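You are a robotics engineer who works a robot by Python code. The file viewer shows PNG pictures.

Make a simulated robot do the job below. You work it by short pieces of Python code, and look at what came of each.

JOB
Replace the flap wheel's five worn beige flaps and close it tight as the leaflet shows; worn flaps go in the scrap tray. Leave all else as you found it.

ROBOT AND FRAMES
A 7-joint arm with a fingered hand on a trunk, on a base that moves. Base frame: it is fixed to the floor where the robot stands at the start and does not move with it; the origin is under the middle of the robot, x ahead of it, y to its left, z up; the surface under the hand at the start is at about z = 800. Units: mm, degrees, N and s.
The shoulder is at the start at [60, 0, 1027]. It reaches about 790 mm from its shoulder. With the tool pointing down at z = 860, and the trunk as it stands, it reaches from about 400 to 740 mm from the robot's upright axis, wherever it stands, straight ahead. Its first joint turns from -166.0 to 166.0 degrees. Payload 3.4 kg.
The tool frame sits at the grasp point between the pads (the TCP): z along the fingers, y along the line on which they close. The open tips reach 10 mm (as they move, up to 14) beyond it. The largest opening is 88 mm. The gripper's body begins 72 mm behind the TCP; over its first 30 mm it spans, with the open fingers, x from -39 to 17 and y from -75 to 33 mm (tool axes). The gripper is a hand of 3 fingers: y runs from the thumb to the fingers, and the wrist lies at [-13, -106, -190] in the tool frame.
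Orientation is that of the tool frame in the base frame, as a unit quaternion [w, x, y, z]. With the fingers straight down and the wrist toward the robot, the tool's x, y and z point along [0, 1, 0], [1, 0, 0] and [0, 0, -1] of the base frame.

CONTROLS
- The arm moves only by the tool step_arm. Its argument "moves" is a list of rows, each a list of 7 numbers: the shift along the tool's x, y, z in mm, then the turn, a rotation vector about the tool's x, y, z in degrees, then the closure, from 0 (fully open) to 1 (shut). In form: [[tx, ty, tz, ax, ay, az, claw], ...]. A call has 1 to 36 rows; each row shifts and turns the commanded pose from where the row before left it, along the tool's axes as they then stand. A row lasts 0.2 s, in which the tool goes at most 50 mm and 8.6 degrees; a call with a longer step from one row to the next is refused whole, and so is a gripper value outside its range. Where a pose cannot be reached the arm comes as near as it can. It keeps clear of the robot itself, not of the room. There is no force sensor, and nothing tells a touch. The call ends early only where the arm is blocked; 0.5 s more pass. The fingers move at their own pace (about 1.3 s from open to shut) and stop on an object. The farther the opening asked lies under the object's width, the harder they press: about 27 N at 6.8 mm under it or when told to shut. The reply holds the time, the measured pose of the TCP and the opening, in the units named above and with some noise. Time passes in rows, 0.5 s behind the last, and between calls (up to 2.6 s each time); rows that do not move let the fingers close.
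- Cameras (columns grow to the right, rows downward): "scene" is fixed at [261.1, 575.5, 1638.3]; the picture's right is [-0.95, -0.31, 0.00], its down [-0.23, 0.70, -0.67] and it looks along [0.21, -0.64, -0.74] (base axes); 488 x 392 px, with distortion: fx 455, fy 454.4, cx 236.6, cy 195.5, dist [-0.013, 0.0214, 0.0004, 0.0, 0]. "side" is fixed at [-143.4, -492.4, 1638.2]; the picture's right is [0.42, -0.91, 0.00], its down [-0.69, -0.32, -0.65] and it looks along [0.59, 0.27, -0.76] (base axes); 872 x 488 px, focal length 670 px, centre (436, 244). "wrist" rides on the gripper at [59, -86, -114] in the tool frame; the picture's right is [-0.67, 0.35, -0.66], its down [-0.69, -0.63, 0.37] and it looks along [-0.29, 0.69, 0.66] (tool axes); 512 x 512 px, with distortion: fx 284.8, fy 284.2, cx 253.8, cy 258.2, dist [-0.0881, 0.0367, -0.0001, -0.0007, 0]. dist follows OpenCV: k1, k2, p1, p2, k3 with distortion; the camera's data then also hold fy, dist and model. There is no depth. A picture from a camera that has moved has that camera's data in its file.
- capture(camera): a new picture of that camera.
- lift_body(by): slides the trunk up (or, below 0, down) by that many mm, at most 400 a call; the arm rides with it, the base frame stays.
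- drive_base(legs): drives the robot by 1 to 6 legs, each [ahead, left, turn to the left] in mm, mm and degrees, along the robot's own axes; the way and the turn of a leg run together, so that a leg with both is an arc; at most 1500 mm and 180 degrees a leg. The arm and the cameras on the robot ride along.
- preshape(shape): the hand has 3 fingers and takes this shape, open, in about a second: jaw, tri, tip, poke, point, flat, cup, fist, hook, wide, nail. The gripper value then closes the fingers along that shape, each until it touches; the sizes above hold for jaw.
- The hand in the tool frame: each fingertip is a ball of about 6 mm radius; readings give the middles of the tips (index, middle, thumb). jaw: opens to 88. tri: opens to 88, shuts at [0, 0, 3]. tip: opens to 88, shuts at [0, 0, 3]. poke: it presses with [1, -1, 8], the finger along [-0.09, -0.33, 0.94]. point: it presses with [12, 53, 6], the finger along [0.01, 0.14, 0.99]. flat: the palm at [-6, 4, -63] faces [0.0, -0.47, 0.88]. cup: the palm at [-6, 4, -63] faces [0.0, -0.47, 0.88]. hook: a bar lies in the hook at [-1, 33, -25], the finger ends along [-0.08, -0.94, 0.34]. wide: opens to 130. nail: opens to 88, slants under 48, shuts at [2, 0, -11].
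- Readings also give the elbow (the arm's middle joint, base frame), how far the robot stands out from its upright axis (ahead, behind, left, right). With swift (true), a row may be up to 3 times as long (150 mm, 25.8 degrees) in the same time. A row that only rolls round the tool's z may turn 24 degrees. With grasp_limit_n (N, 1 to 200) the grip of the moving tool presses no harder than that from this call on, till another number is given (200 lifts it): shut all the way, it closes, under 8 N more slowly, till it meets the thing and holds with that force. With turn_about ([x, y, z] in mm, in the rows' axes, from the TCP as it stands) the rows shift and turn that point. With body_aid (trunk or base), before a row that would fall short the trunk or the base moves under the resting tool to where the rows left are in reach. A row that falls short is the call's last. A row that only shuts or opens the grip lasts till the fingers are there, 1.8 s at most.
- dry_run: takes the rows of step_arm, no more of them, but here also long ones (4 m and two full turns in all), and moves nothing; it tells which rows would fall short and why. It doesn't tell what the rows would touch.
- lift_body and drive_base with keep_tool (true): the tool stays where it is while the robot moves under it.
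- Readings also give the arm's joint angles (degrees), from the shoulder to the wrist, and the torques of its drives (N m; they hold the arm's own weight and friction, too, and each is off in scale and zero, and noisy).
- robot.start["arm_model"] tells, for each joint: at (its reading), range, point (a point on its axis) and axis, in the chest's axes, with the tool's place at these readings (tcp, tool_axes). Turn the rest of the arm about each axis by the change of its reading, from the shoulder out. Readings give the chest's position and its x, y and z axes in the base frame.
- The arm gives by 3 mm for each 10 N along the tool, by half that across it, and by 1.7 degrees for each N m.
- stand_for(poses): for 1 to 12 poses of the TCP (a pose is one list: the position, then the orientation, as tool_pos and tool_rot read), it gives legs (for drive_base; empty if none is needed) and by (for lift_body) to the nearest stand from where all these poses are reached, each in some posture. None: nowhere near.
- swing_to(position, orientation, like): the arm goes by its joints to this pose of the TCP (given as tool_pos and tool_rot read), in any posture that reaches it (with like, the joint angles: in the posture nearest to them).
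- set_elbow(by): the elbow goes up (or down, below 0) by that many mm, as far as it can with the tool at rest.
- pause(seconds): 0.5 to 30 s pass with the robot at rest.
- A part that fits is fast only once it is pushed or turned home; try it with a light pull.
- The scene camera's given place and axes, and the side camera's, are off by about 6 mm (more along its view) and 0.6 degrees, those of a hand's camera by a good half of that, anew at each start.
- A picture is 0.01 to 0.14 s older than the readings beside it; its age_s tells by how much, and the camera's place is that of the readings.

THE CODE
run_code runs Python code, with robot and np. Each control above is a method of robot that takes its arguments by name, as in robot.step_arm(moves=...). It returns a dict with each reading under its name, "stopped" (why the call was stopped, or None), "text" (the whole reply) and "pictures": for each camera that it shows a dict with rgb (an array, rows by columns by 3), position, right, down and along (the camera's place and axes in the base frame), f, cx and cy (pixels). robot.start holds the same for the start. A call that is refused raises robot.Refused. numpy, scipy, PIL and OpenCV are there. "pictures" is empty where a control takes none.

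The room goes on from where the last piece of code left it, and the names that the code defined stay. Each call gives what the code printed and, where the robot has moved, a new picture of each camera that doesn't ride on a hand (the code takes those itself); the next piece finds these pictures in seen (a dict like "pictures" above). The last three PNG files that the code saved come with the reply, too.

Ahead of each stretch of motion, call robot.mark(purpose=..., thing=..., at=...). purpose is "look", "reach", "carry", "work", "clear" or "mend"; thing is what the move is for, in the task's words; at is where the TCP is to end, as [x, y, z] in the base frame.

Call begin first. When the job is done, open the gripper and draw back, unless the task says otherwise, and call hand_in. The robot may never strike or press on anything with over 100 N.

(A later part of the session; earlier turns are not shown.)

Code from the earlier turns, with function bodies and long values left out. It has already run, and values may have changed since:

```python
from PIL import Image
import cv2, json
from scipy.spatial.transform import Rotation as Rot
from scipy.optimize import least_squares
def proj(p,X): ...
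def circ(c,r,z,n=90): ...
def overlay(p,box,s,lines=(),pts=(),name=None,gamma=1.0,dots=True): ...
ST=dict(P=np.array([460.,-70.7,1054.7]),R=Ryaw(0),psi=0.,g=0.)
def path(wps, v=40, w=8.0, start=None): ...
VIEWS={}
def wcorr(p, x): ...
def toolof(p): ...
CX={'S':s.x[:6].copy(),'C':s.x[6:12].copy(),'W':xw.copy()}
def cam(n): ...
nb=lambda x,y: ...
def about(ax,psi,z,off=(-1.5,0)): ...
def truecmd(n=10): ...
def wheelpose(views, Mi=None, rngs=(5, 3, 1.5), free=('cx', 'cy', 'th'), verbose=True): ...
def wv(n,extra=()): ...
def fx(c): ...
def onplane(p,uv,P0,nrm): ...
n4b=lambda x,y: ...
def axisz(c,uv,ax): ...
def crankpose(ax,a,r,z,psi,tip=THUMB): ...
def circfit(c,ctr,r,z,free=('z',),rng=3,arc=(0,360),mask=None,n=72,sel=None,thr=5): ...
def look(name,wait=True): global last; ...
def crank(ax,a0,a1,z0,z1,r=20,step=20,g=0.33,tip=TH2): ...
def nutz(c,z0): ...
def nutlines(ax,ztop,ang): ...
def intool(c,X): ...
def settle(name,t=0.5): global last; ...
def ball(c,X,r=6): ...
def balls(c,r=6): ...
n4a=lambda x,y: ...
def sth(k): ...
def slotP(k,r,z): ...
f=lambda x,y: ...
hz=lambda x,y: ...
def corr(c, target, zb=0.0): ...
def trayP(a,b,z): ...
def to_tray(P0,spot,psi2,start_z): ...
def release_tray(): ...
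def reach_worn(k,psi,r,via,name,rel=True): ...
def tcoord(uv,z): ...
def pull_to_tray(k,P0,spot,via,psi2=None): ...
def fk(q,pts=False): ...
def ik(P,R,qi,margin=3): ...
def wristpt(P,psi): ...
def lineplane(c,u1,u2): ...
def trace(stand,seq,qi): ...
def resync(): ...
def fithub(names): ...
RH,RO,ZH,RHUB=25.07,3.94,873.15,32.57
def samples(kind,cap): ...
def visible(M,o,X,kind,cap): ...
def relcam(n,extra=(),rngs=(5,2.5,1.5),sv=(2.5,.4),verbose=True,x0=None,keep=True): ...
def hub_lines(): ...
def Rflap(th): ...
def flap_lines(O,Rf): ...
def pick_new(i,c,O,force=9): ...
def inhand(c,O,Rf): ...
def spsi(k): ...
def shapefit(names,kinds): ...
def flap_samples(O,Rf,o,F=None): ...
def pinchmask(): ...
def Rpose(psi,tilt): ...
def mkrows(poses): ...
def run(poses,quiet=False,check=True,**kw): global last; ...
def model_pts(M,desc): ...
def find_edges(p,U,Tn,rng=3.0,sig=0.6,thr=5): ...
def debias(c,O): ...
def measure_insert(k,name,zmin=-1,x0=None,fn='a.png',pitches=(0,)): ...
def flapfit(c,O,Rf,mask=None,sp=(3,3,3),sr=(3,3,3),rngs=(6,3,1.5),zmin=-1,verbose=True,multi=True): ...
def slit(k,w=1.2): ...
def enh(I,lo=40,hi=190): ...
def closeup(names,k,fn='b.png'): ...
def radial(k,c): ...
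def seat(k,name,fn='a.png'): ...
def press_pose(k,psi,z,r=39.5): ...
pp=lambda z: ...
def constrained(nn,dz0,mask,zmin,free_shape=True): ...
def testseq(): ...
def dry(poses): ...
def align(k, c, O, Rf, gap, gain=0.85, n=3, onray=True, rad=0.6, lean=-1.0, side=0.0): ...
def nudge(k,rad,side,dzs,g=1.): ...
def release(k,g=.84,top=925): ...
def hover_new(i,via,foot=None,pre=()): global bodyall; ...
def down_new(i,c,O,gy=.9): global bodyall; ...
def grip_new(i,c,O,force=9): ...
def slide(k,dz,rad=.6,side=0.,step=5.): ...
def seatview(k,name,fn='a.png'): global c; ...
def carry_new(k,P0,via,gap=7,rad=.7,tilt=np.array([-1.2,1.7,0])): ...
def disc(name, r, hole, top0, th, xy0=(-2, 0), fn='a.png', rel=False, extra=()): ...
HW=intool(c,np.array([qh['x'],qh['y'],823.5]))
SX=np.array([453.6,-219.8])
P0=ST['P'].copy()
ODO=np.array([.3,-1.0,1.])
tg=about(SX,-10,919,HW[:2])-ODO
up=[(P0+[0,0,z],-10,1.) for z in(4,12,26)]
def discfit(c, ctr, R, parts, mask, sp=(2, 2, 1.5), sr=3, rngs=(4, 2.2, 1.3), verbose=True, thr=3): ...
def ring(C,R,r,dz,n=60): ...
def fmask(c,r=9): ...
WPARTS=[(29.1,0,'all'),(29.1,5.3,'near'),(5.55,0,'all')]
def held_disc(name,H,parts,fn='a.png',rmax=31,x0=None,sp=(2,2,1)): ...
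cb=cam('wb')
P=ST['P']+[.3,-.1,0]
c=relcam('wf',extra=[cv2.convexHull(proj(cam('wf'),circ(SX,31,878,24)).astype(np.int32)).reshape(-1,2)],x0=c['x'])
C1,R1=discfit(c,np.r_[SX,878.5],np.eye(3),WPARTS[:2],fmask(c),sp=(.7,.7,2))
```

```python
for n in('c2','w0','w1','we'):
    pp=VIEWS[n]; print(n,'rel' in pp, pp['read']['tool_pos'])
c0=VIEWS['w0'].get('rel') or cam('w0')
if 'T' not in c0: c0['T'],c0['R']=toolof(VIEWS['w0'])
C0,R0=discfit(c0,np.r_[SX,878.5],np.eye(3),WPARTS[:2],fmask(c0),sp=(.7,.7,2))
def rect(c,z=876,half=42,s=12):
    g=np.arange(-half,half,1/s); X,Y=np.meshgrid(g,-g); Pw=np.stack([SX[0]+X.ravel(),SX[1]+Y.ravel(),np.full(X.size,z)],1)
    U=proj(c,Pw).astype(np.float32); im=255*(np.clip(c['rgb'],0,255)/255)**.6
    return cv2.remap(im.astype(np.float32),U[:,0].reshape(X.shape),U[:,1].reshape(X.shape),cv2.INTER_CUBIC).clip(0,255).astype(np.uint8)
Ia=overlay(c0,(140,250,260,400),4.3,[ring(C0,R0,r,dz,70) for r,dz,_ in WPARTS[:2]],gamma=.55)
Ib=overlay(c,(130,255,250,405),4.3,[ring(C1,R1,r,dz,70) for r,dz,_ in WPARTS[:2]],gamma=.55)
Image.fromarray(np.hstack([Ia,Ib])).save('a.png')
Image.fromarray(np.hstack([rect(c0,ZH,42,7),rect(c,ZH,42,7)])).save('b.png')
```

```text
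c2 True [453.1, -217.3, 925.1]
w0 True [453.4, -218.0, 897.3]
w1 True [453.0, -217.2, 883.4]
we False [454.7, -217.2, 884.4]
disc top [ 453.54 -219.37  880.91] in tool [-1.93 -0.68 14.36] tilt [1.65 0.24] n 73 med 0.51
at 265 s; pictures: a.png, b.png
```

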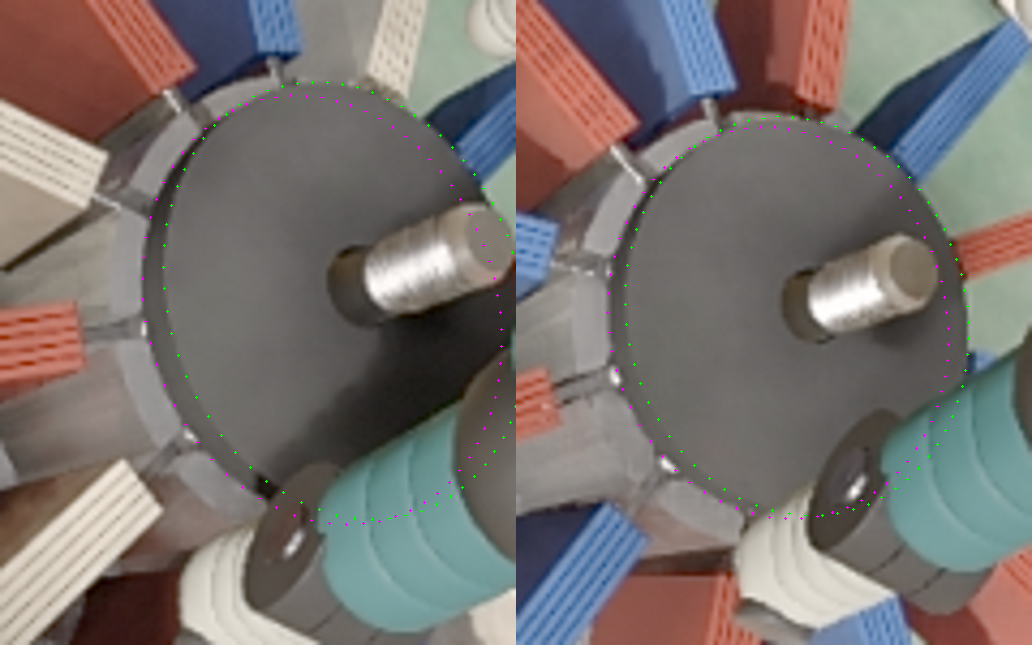

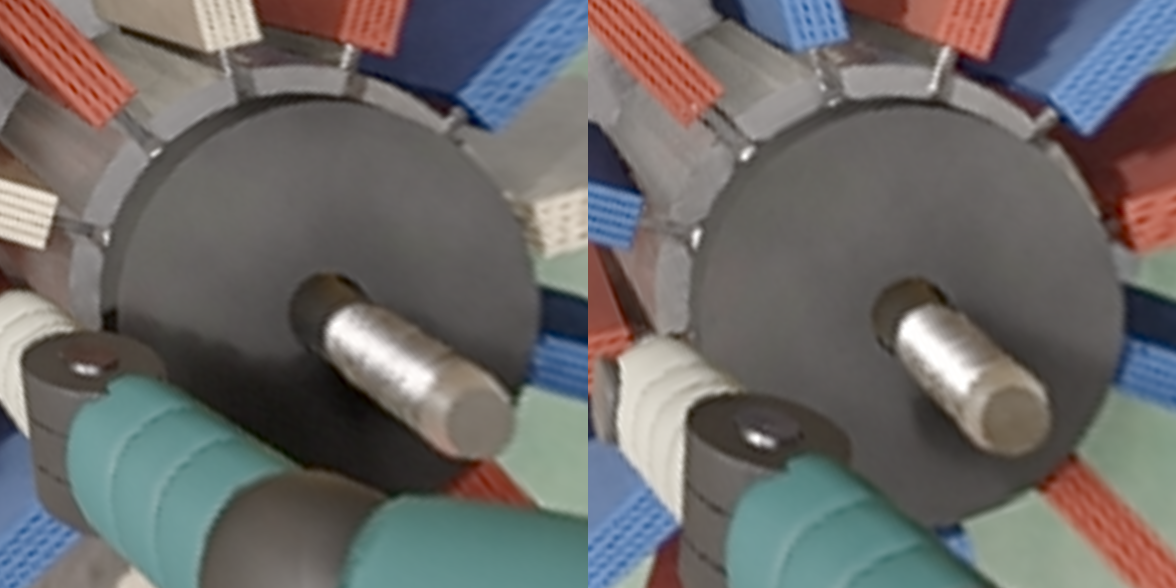

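```python
CP=np.array([562.4,-47.7])
tg=about(CP,-10,843,(-2,0))-np.array([0,-.5,0])
robot.mark(purpose='reach',thing='yellow cap with brass spacer',at=list(tg-[0,0,26]))
run(path([(np.array([478,-180,928.]),-10,.15),(np.array([548,-70,893.]),-10,.15),(tg+[-1,-1,14],-10,.15,24),(tg,-10,.15,12)],v=38))
p=look('ca'); c=cam('ca'); c['T'],c['R']=toolof(p); mk=fmask(c)
q2=circfit(c,CP,29.3,813,free=('x','y','r'),rng=4,mask=mk,arc=(-70,110)); q3=circfit(c,CP,12.8,821,free=('x','y','r'),rng=3,mask=mk)
qb=circfit(c,CP,29.3,806.2,free=('x','y'),rng=3,mask=mk,arc=(70,170))
overlay(c,(130,240,290,400),6.4,[circ((q2['x'],q2['y']),q2['r'],813,70),circ((q2['x'],q2['y']),q2['r'],806.2,70),circ((q3['x'],q3['y']),q3['r'],821,40),circ((q3['x'],q3['y']),q3['r'],813,40),circ((q3['x'],q3['y']),5.55,821,24)],gamma=.8,name='a.png')
```

```text
t 266.7 pos [563.7 -45.9 842.8] err [ 0.95 -0.67 -0.2 ] rot err [-0.07  0.09  0.18] psi -10.0 w 76.1 stopped None
  tips [[4.9, 43.4, 3.3], [-9.0, 44.2, 3.1], [-0.8, -44.7, 2.6]] q [-0.4, 15.1, -4.5, 130.7, 106.6, 7.8, -115.0] tau [-0.28, -9.86, -0.56, -2.86, 0.16, 0.25, 0.03]
{'x': 562.99, 'y': -49.27, 'r': 29.6, 'z': 813.0} n 71 med 0.23
{'x': 561.2, 'y': -48.26, 'r': 14.2, 'z': 821.0} n 48 med 0.74
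{'x': 562.37, 'y': -48.53, 'r': 29.3, 'z': 806.2} n 70 med 0.23
at 267 s; pictures: scene, side, a.png
```

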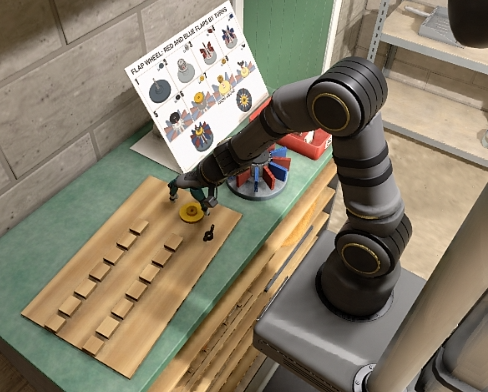

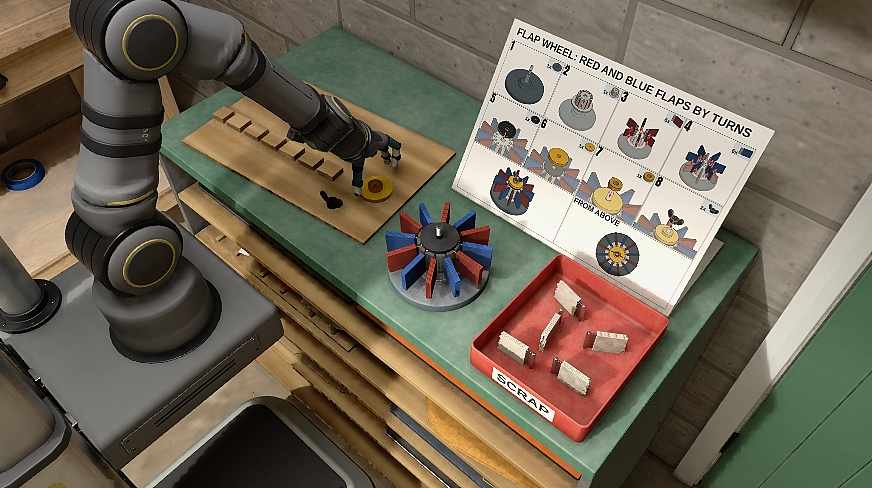

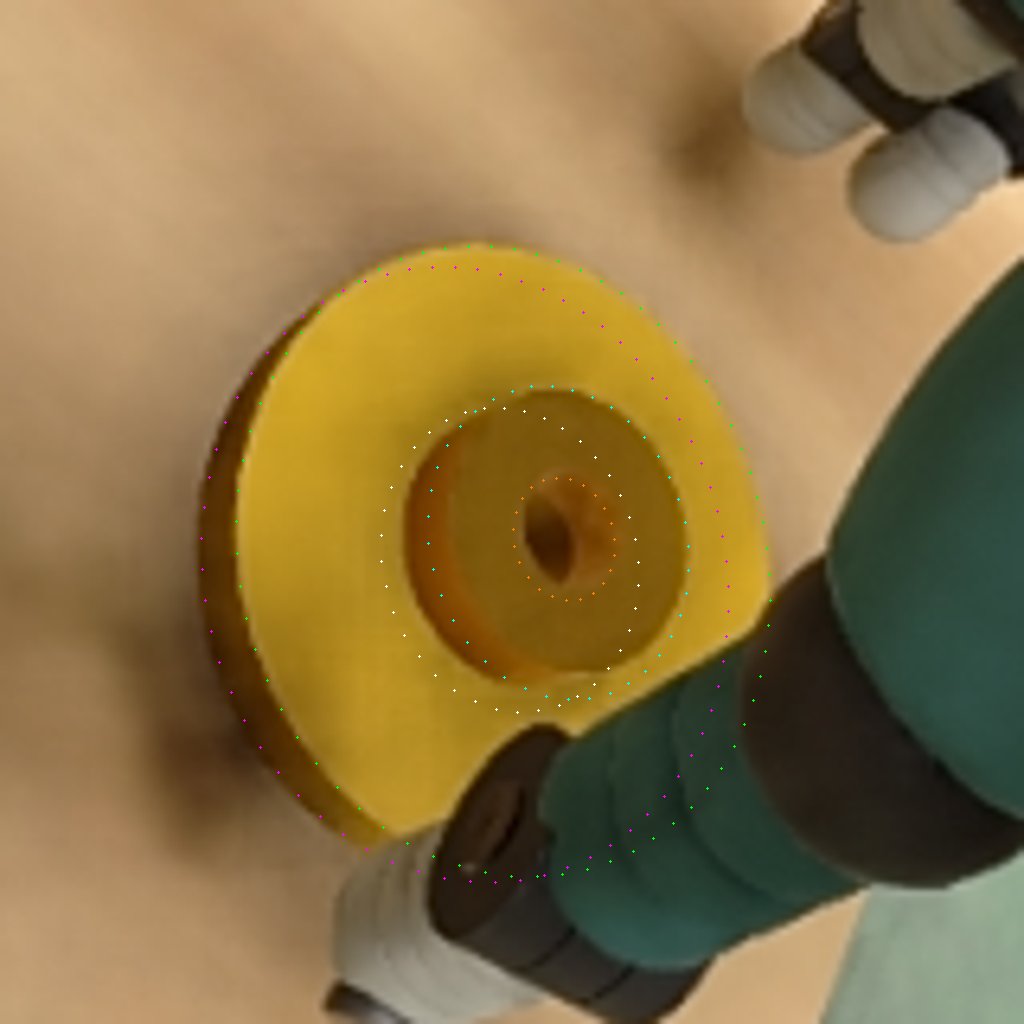

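```python
CPARTS=[(29.3,0,'all'),(29.3,7.4,'near')]
C1,R1=discfit(c,np.array([562.6,-48.8,813.6]),np.eye(3),CPARTS,mk,sp=(2,2,.5),sr=.5)
ph=np.degrees(np.arctan2(*(np.array(c['position'])[:2]-C1[:2])[::-1])); print(ph)
qa=circfit(c,C1[:2],12.7,C1[2],free=('x','y'),rng=2,mask=mk,arc=(ph-70,ph+70))
qb=circfit(c,C1[:2],12.7,C1[2]+7.7,free=('x','y'),rng=2,mask=mk,arc=(ph+95,ph+265))
S1,_=discfit(c,C1+[0,0,7.7],np.eye(3),[(12.7,0,'far'),(12.7,7.7,'near'),(5.55,0,'all')],mk,sp=(2,2,.3),sr=.3,rngs=(2.2,1.5,1.2))
print('spacer - cap',S1-C1)
overlay(c,(170,280,260,370),11,[ring(S1,R1,12.7,0),ring(S1,R1,12.7,7.7),ring(S1,R1,5.55,0,30),ring(C1,R1,5.55,0,30)],gamma=.7,name='a.png')
```

```text
disc top [562.26 -48.46 814.29] in tool [-3.46 -1.85 27.57] tilt [-0.19 -0.08] n 82 med 0.51
134.570249729082
{'x': 561.8, 'y': -47.83, 'r': 12.7, 'z': 814.29} n 59 med 0.12
{'x': 562.26, 'y': -48.38, 'r': 12.7, 'z': 821.99} n 60 med 0.2
disc top [562.04 -48.05 822.26] in tool [-3.13 -2.16 19.61] tilt [-0.04  0.05] n 53 med 0.8
spacer - cap [-0.22  0.41  7.97]
at 267 s; pictures: a.png
```

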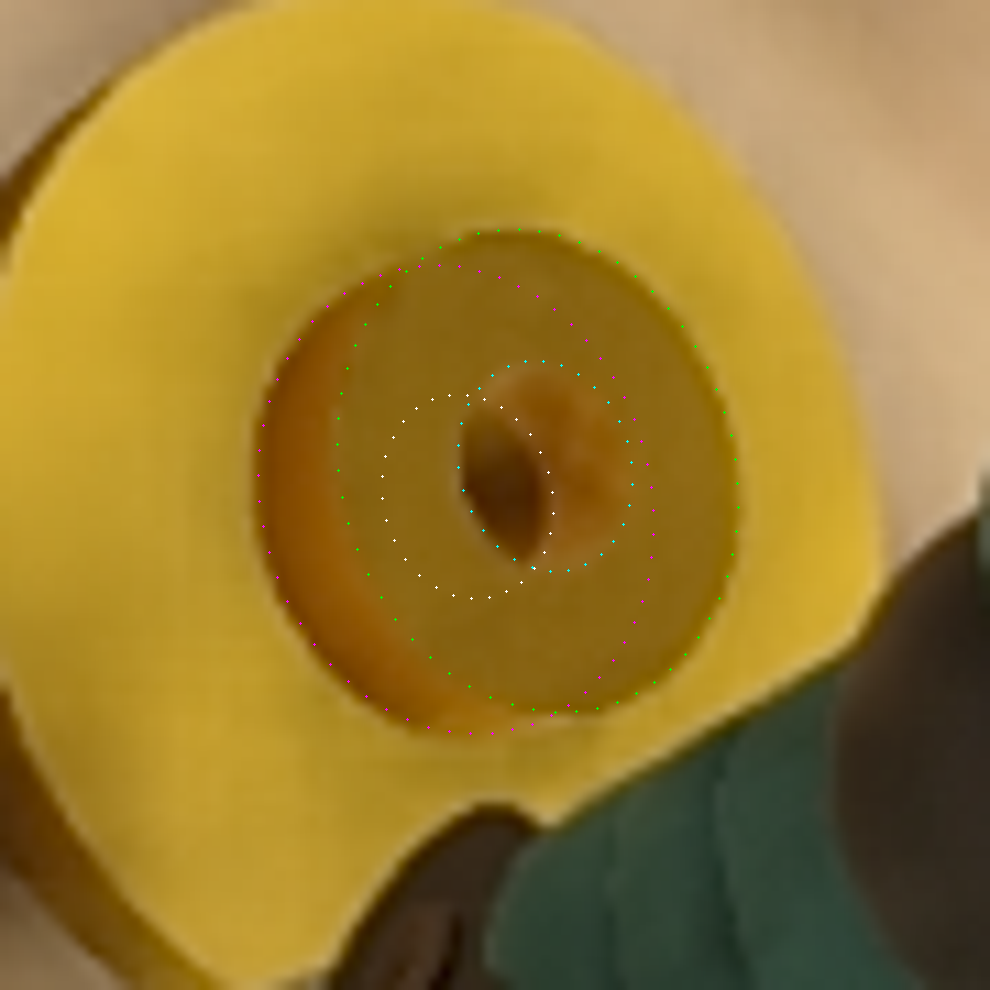

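```python
P=ST['P']+ST['R']@np.array([-1.0,-1.6,0])
run([(np.r_[P[:2],z],-10,.15) for z in(836,828,821.5,818,816.8)]+[(np.r_[P[:2],816.8],-10,1.)],grasp_limit_n=7)
p=look('cb'); c=cam('cb'); c['T'],c['R']=toolof(p); mk=fmask(c)
CPARTS=[(29.3,0,'all'),(29.3,7.5,'near')]; SPARTS=[(12.7,0,'far'),(12.7,7.8,'near'),(5.55,0,'all')]
C1,R1=discfit(c,C1,np.eye(3),CPARTS,mk,sp=(2,2,.7),sr=1.5)
S1,_=discfit(c,C1+[0,0,7.8],np.eye(3),SPARTS,mk,sp=(2,2,.3),sr=.5,rngs=(2.2,1.5,1.2)); print('spacer - cap',S1-C1)
overlay(c,(150,230,330,410),5.5,[ring(C1,R1,29.3,0),ring(C1,R1,29.3,7.5),ring(S1,R1,12.7,0),ring(S1,R1,12.7,7.8),ring(S1,R1,5.55,0,30)],gamma=.7,name='a.png')
```

```text
t 269.1 pos [561.4 -47.4 818.1] err [ 0.4  -1.46  1.3 ] rot err [-0.18 -0.15  0.18] psi -10 w 57.8 stopped None
  tips [[4.9, 32.4, 2.8], [-8.2, 36.5, 2.6], [-0.5, -34.4, 2.8]] q [-9.3, 20.2, -14.3, 131.1, 125.6, 13.1, -132.4] tau [0.37, -8.49, -0.22, -1.79, -0.09, -0.18, 0.06]
disc top [560.9  -48.1  814.69] in tool [-1.01 -0.27  2.07] tilt [ 0.22 -0.62] n 58 med 0.41
disc top [560.62 -47.37 822.68] in tool [-0.38 -0.67 -5.92] tilt [-0.13  0.13] n 56 med 0.67
spacer - cap [-0.28  0.73  7.99]
at 269 s; pictures: scene, side, a.png
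```

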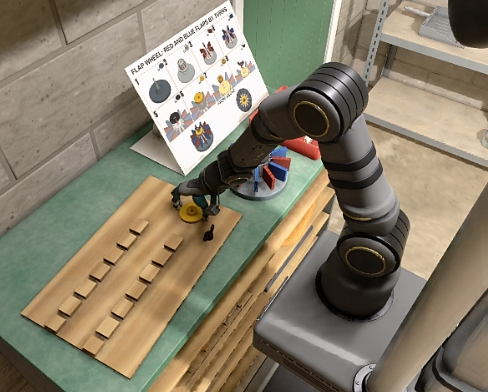

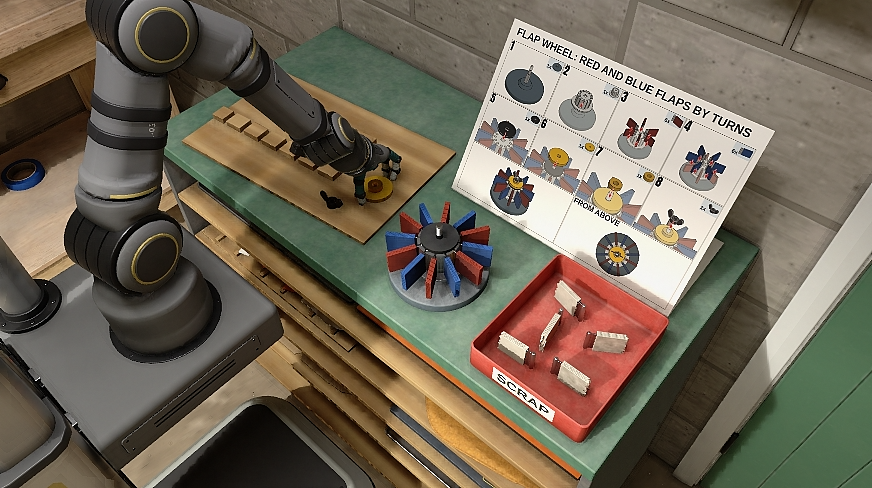

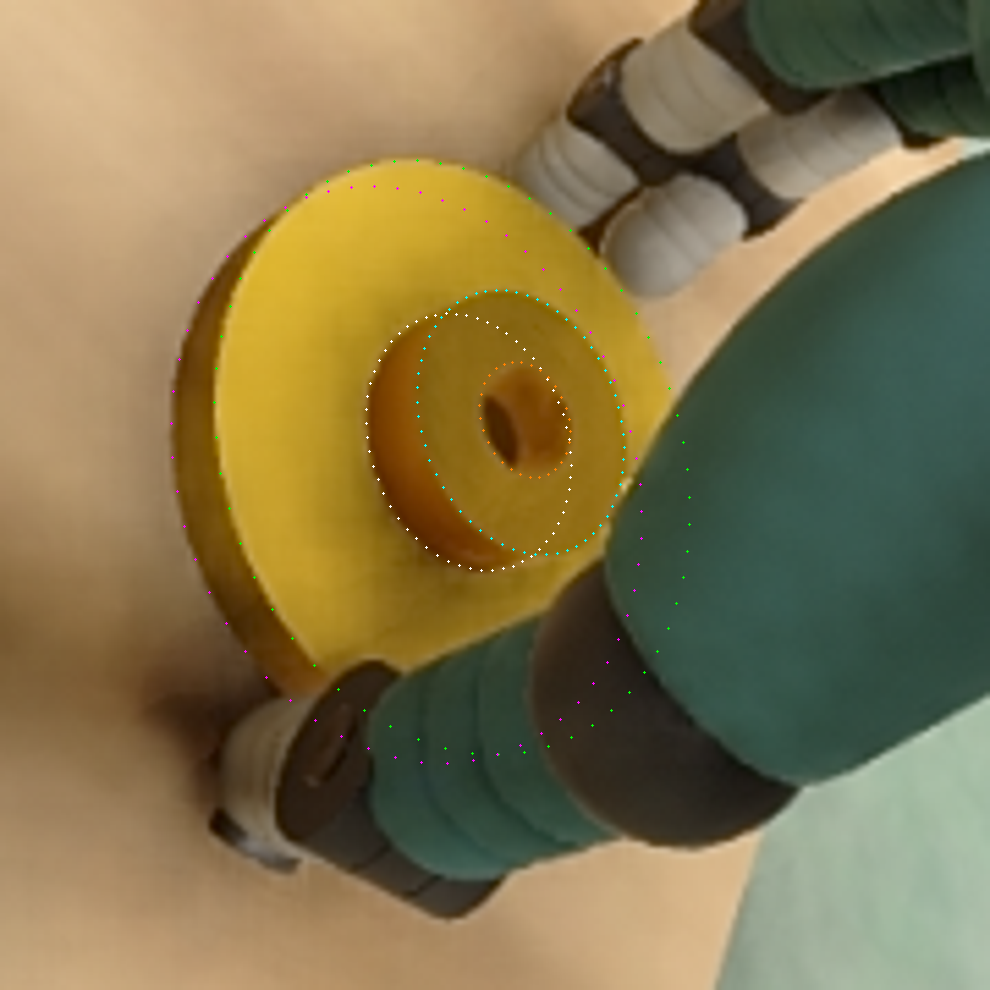

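```python
P=ST['P'].copy()
run([(P+[0,0,1.2],-10,1.),(P+[0,0,2.0],-10,1.),(P+[0,0,2.0],-10,1.)])
p=look('cc'); c=cam('cc'); c['T'],c['R']=toolof(p); mk=fmask(c)
C1,R1=discfit(c,C1,np.eye(3),CPARTS,mk,sp=(2,2,.7),sr=1.5)
S1,_=discfit(c,C1+[0,0,7.8],np.eye(3),SPARTS,mk,sp=(2,2,.3),sr=.5,rngs=(2.2,1.5,1.2)); print('spacer - cap',S1-C1)
overlay(c,(150,230,330,410),5.5,[ring(C1,R1,29.3,0),ring(C1,R1,29.3,7.5),ring(S1,R1,12.7,0),ring(S1,R1,12.7,7.8),ring(S1,R1,5.55,0,30)],gamma=.7,name='a.png')
```

```text
t 270.3 pos [560.5 -47.1 818.1] err [-0.5  -1.16 -0.7 ] rot err [-0.07  0.09  0.18] psi -10 w 50.2 stopped None
  tips [[5.1, 30.8, 3.3], [-8.7, 31.1, 3.4], [0.1, -32.0, 2.5]] q [-9.0, 19.9, -13.9, 131.1, 124.8, 12.7, -131.7] tau [0.03, -9.65, -0.28, -3.13, 0.1, 0.35, 0.11]
disc top [561.47 -47.86 814.93] in tool [-0.56  0.06  3.85] tilt [ 0.08 -1.14] n 55 med 0.28
disc top [561.08 -47.3  823.07] in tool [-0.12 -0.44 -4.3 ] tilt [-0.27  0.28] n 58 med 0.93
spacer - cap [-0.39  0.56  8.15]
at 270 s; pictures: scene, side, a.png
```

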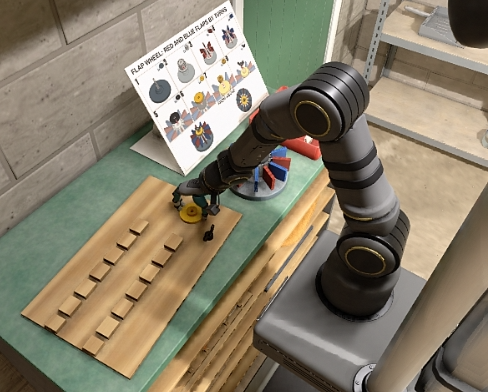

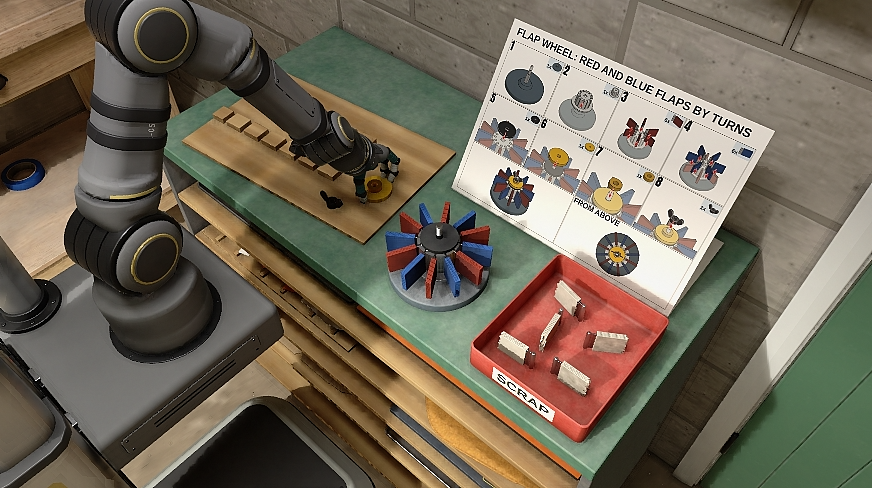

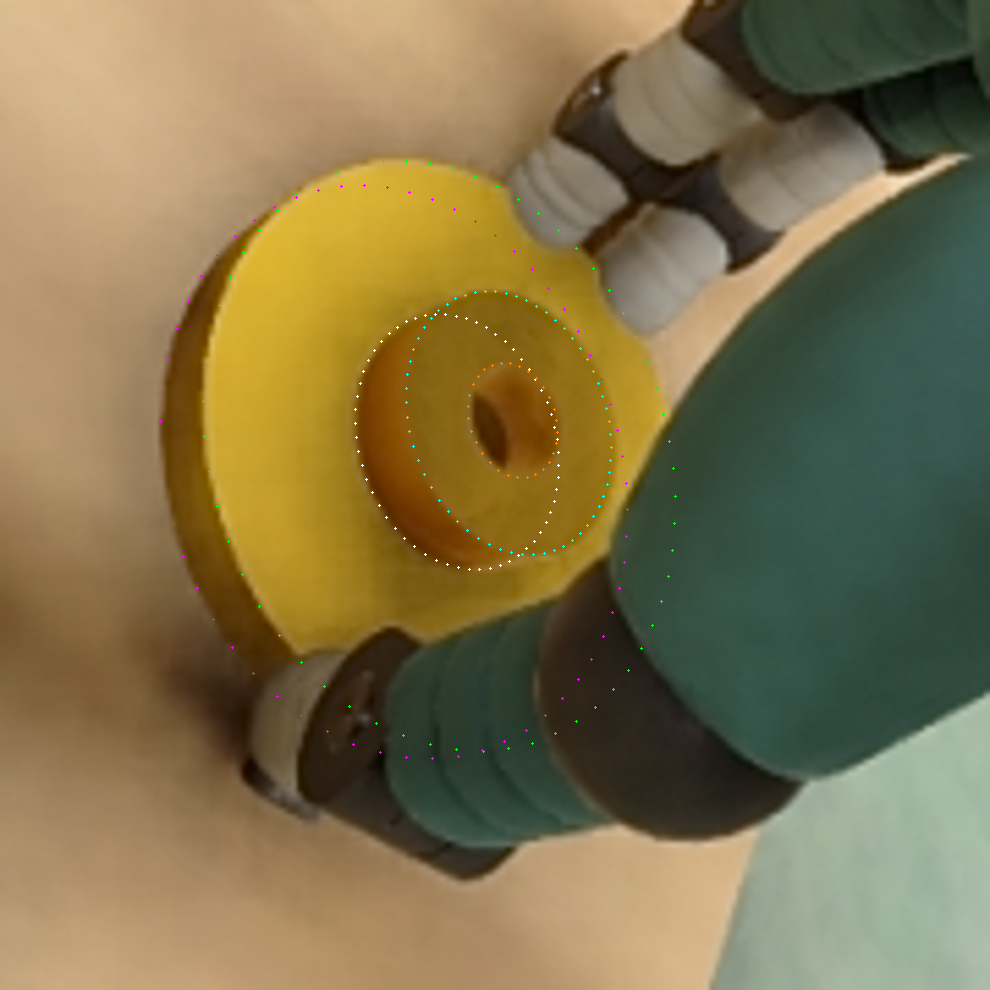

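```python
P=ST['P'].copy(); HC=np.array([-.8,0,2.8])
robot.mark(purpose='carry',thing='yellow cap with brass spacer',at=[453.8,-218,890.])
run([(P+[0,0,dz],-10,1.) for dz in(2.5,7,13)])
p=look('cd'); c=cam('cd'); c['T'],c['R']=toolof(p); mk=fmask(c)
C1,R1=discfit(c,c['T']+c['R']@HC,np.eye(3),CPARTS,mk,sp=(2,2,1.5),sr=3)
S1,_=discfit(c,C1+R1@[0,0,7.8],R1,SPARTS,mk,sp=(2,2,.3),sr=.5,rngs=(2.2,1.5,1.2)); print('spacer - cap',R1.T@(S1-C1))
overlay(c,(150,230,330,410),5.5,[ring(C1,R1,29.3,0),ring(C1,R1,29.3,7.5),ring(S1,R1,12.7,0),ring(S1,R1,12.7,7.8),ring(S1,R1,5.55,0,30)],gamma=.7,name='a.png')
```

```text
t 271.4 pos [560.3 -47.7 833.5] err [-0.7  -1.76  1.7 ] rot err [-0.16  0.01  0.18] psi -10 w 50.9 stopped None
  tips [[5.1, 30.8, 3.3], [-8.7, 31.1, 3.4], [0.1, -32.0, 2.5]] q [-4.7, 16.8, -9.5, 131.2, 115.9, 10.1, -123.9] tau [0.35, -10.44, -0.18, -3.52, 0.08, 0.22, 0.11]
disc top [561.14 -47.19 828.93] in tool [-0.26 -1.13  2.77] tilt [0.47 0.82] n 54 med 0.28
disc top [560.66 -46.2  837.03] in tool [ 0.61 -1.78 -5.33] tilt [0.18 1.04] n 64 med 0.68
spacer - cap [-0.54  0.88  8.1 ]
at 271 s; pictures: scene, side, a.png
```

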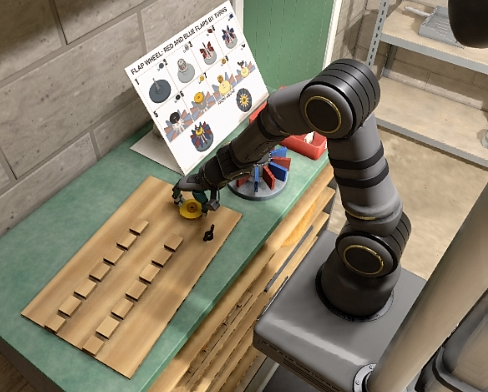

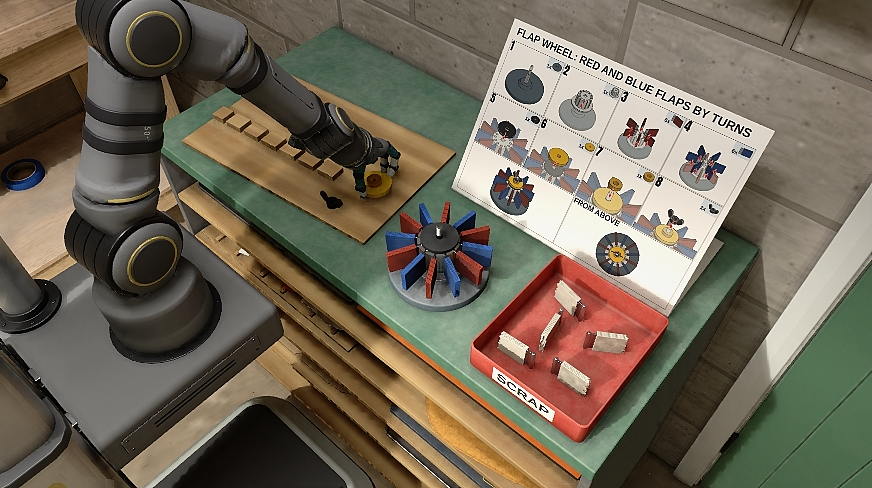

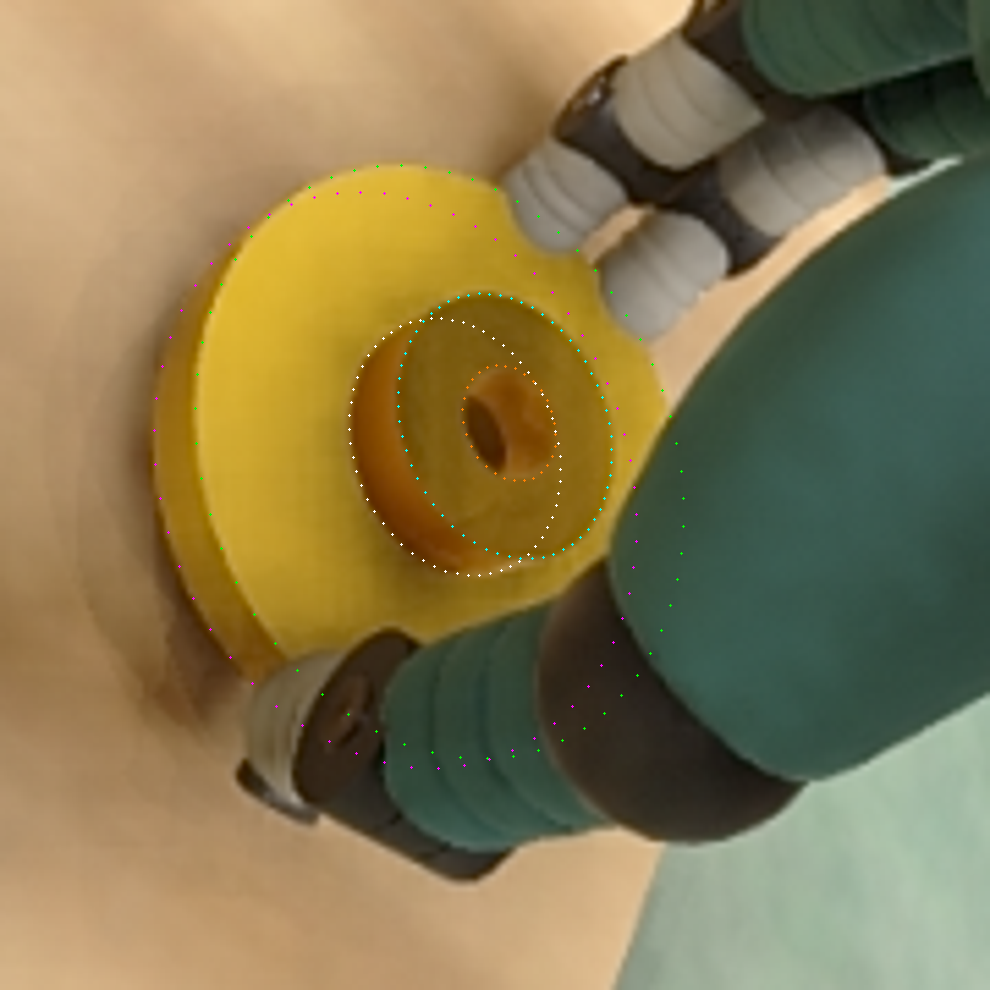

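```python
HC=np.array([-.5,-.7,3.2]); ODO=np.array([.4,-.8,.5])
tg=about(SX,-10,921,HC[:2])-ODO+[-.3,.6,0]
run(path([(np.array([554,-58,870.]),-10,1,22),(np.array([520,-115,922.]),-10,1,30),(np.array([468,-196,940.]),-10,1,30),(tg+[1,1.5,11],-10,1,16),(tg,-10,1,7)],v=30))
def held_cap(name,H,x0=None,hole=True):
    c,C1,R1=held_disc(name,H,CPARTS,x0=x0,sp=(2,2,.7))
    S1,_=discfit(c,C1+R1@[-.4,.6,7.9],R1,SPARTS if hole else SPARTS[:2],fmask(c),sp=(2,2,.3),sr=.5,rngs=(2.2,1.5,1.2),verbose=False); print('spacer - cap',R1.T@(S1-C1),'spacer - stud',S1[:2]-SX)
    overlay(c,(150,230,330,410),5.5,[ring(C1,R1,29.3,0),ring(C1,R1,29.3,7.5),ring(S1,R1,12.7,0),ring(S1,R1,12.7,7.8),ring(S1,R1,5.55,0,30),circ(SX,3.9,905.6,24)],gamma=.7,name='a.png')
    return c,C1,R1,S1
c,C1,R1,S1=held_cap('ce',HC)
```

```text
t 274.0 pos [ 452.8 -220.3  920.1] err [-0.88 -2.27 -0.4 ] rot err [-0.16  0.01  0.18] psi -10.0 w 50.9 stopped None
  tips [[5.1, 30.8, 3.3], [-8.7, 31.1, 3.4], [0.1, -32.0, 2.5]] q [21.0, 8.6, -21.6, 121.5, 55.2, 37.5, -90.3] tau [0.11, -8.73, -0.11, -3.79, 0.44, -0.07, 0.01]
ce hand true [ 454.07 -220.33  920.58] yaw -9.75 true-read [ 0.11 -1.57  1.34  0.11 -0.07  0.09] n 302 med 0.44 play [ 1.4  0.8 -4.7  0.7  0.3  1.4 -0.8 -0.4 -0.2 -1.   0.1 -3. ]
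disc top [ 453.12 -220.27  917.59] in tool [-0.1  -0.95  2.99] tilt [0.25 1.2 ] n 55 med 0.24
top centre - stud tip [-0.48 -0.47 11.99]
spacer - cap [-0.51  0.86  8.27] spacer - stud [-0.96  0.56]
at 274 s; pictures: scene, side, a.png
```

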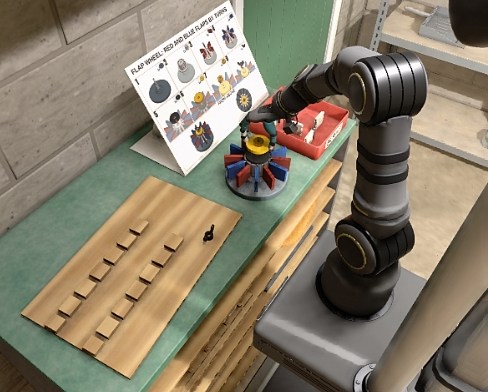

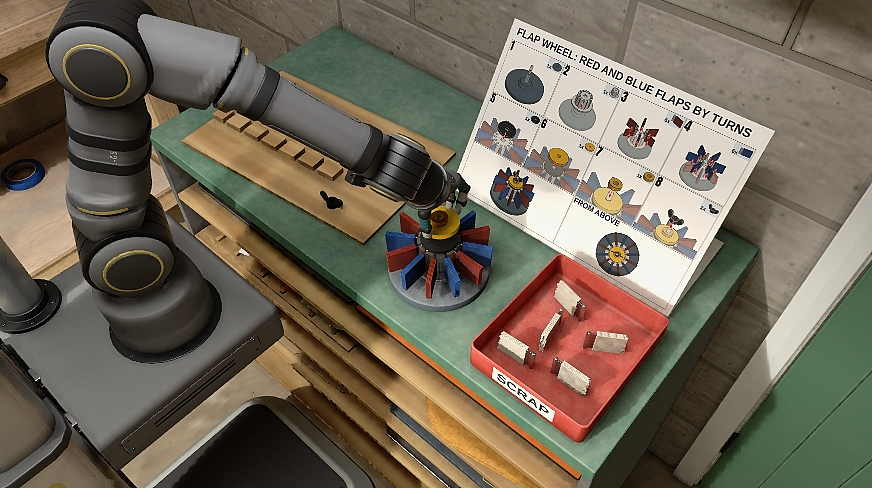

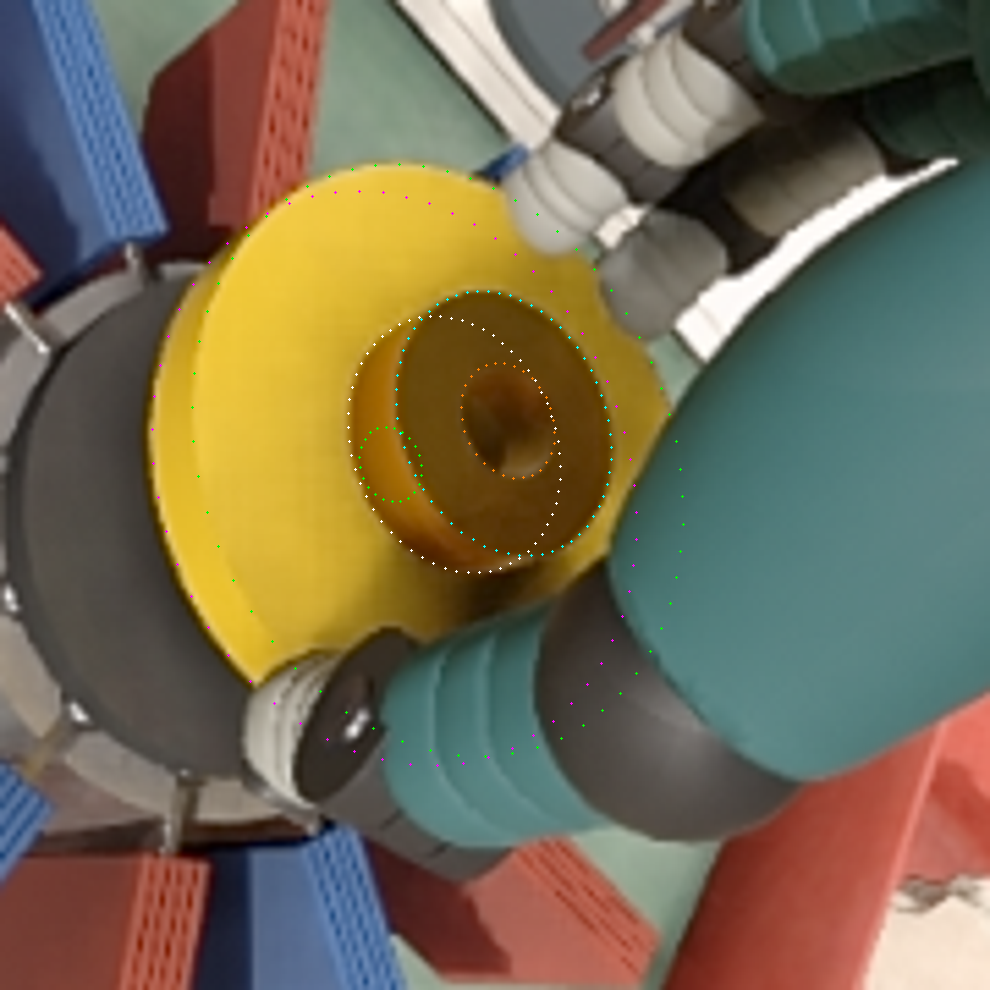

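```python
HC=intool(c,C1); P=ST['P']+[1.0,.1,0]
run([(P+[0,0,dz],-10,1.) for dz in(-1.5,-4,-6.5,-9)])
c,C1,R1,S1=held_cap('cf',HC,x0=c['x'])
```

```text
t 275.2 pos [ 454.4 -220.3  912. ] err [-0.28 -2.37  0.5 ] rot err [-0.07  0.09  0.18] psi -10 w 49.7 stopped None
  tips [[4.9, 30.1, 2.5], [-8.9, 30.0, 3.5], [0.4, -32.8, 1.9]] q [21.3, 9.8, -21.1, 121.7, 57.0, 36.8, -92.1] tau [-0.24, -8.61, 0.05, -4.33, 0.61, -0.24, 0.0]
cf hand true [ 455.48 -220.12  912.47] yaw -9.84 true-read [ 0.38  0.04  1.15  0.11 -0.1   0.05] n 303 med 0.45 play [ 1.3  0.7 -4.8  0.6  0.2  1.1 -1.2 -0.3 -0.3 -1.   0.1 -3. ]
disc top [ 454.34 -220.05  909.93] in tool [-0.12 -1.14  2.54] tilt [ 0.46 -3.86] n 55 med 0.26
top centre - stud tip [ 0.74 -0.25  4.33]
spacer - cap [-0.6   0.44  8.21] spacer - stud [ 0.21 -0.36]
at 275 s; pictures: scene, side, a.png
```

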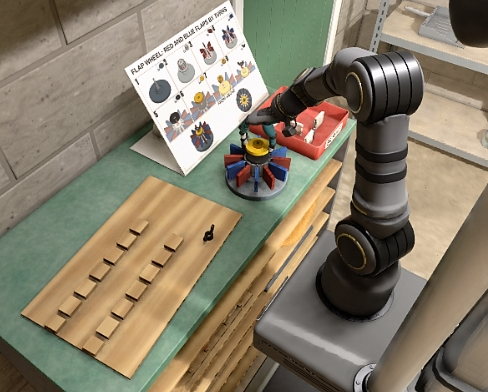

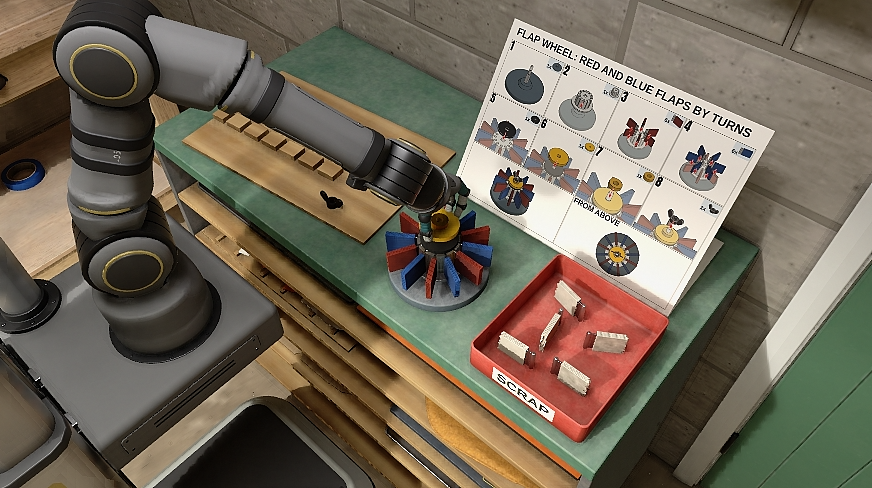

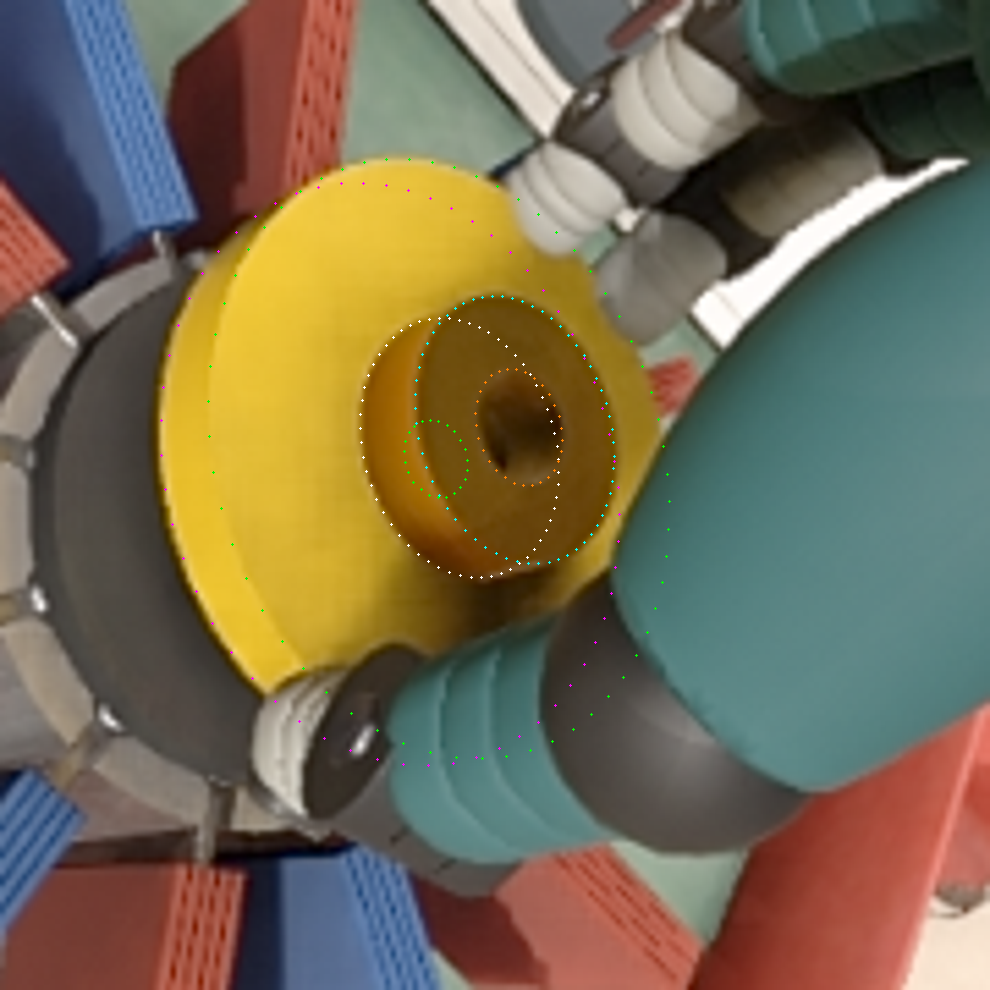

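```python
P=ST['P']+[-1.0,.7,0]
run([(P+[0,0,dz],-10,1.) for dz in(0,-2,-4.5,-7)])
c,C1,R1,S1=held_cap('cg',HC,x0=c['x'])
```

```text
t 276.5 pos [ 453.  -219.   904.9] err [-0.68 -1.77  0.4 ] rot err [-0.07  0.09  0.18] psi -10 w 50.8 stopped None
  tips [[5.5, 30.8, 3.5], [-8.7, 30.8, 2.8], [0.0, -31.9, 2.2]] q [21.7, 10.5, -20.8, 122.5, 59.0, 36.1, -94.4] tau [0.13, -10.05, -0.41, -3.63, 0.46, -0.01, 0.01]
cg hand true [ 454.31 -219.2   905.15] yaw -9.81 true-read [ 1.13 -0.63  1.23  0.13 -0.09 -0.04] n 292 med 0.48 play [ 1.4  0.8 -4.8  0.6  0.2  1.2 -1.1 -0.4 -0.3 -1.   0.1 -3. ]
disc top [ 453.72 -218.69  902.44] in tool [ 0.41 -0.66  2.72] tilt [ 0.76 -1.59] n 54 med 0.23
top centre - stud tip [ 0.12  1.11 -3.16]
spacer - cap [-0.43  0.57  8.18] spacer - stud [-0.19  1.46]
at 277 s; pictures: scene, side, a.png
```

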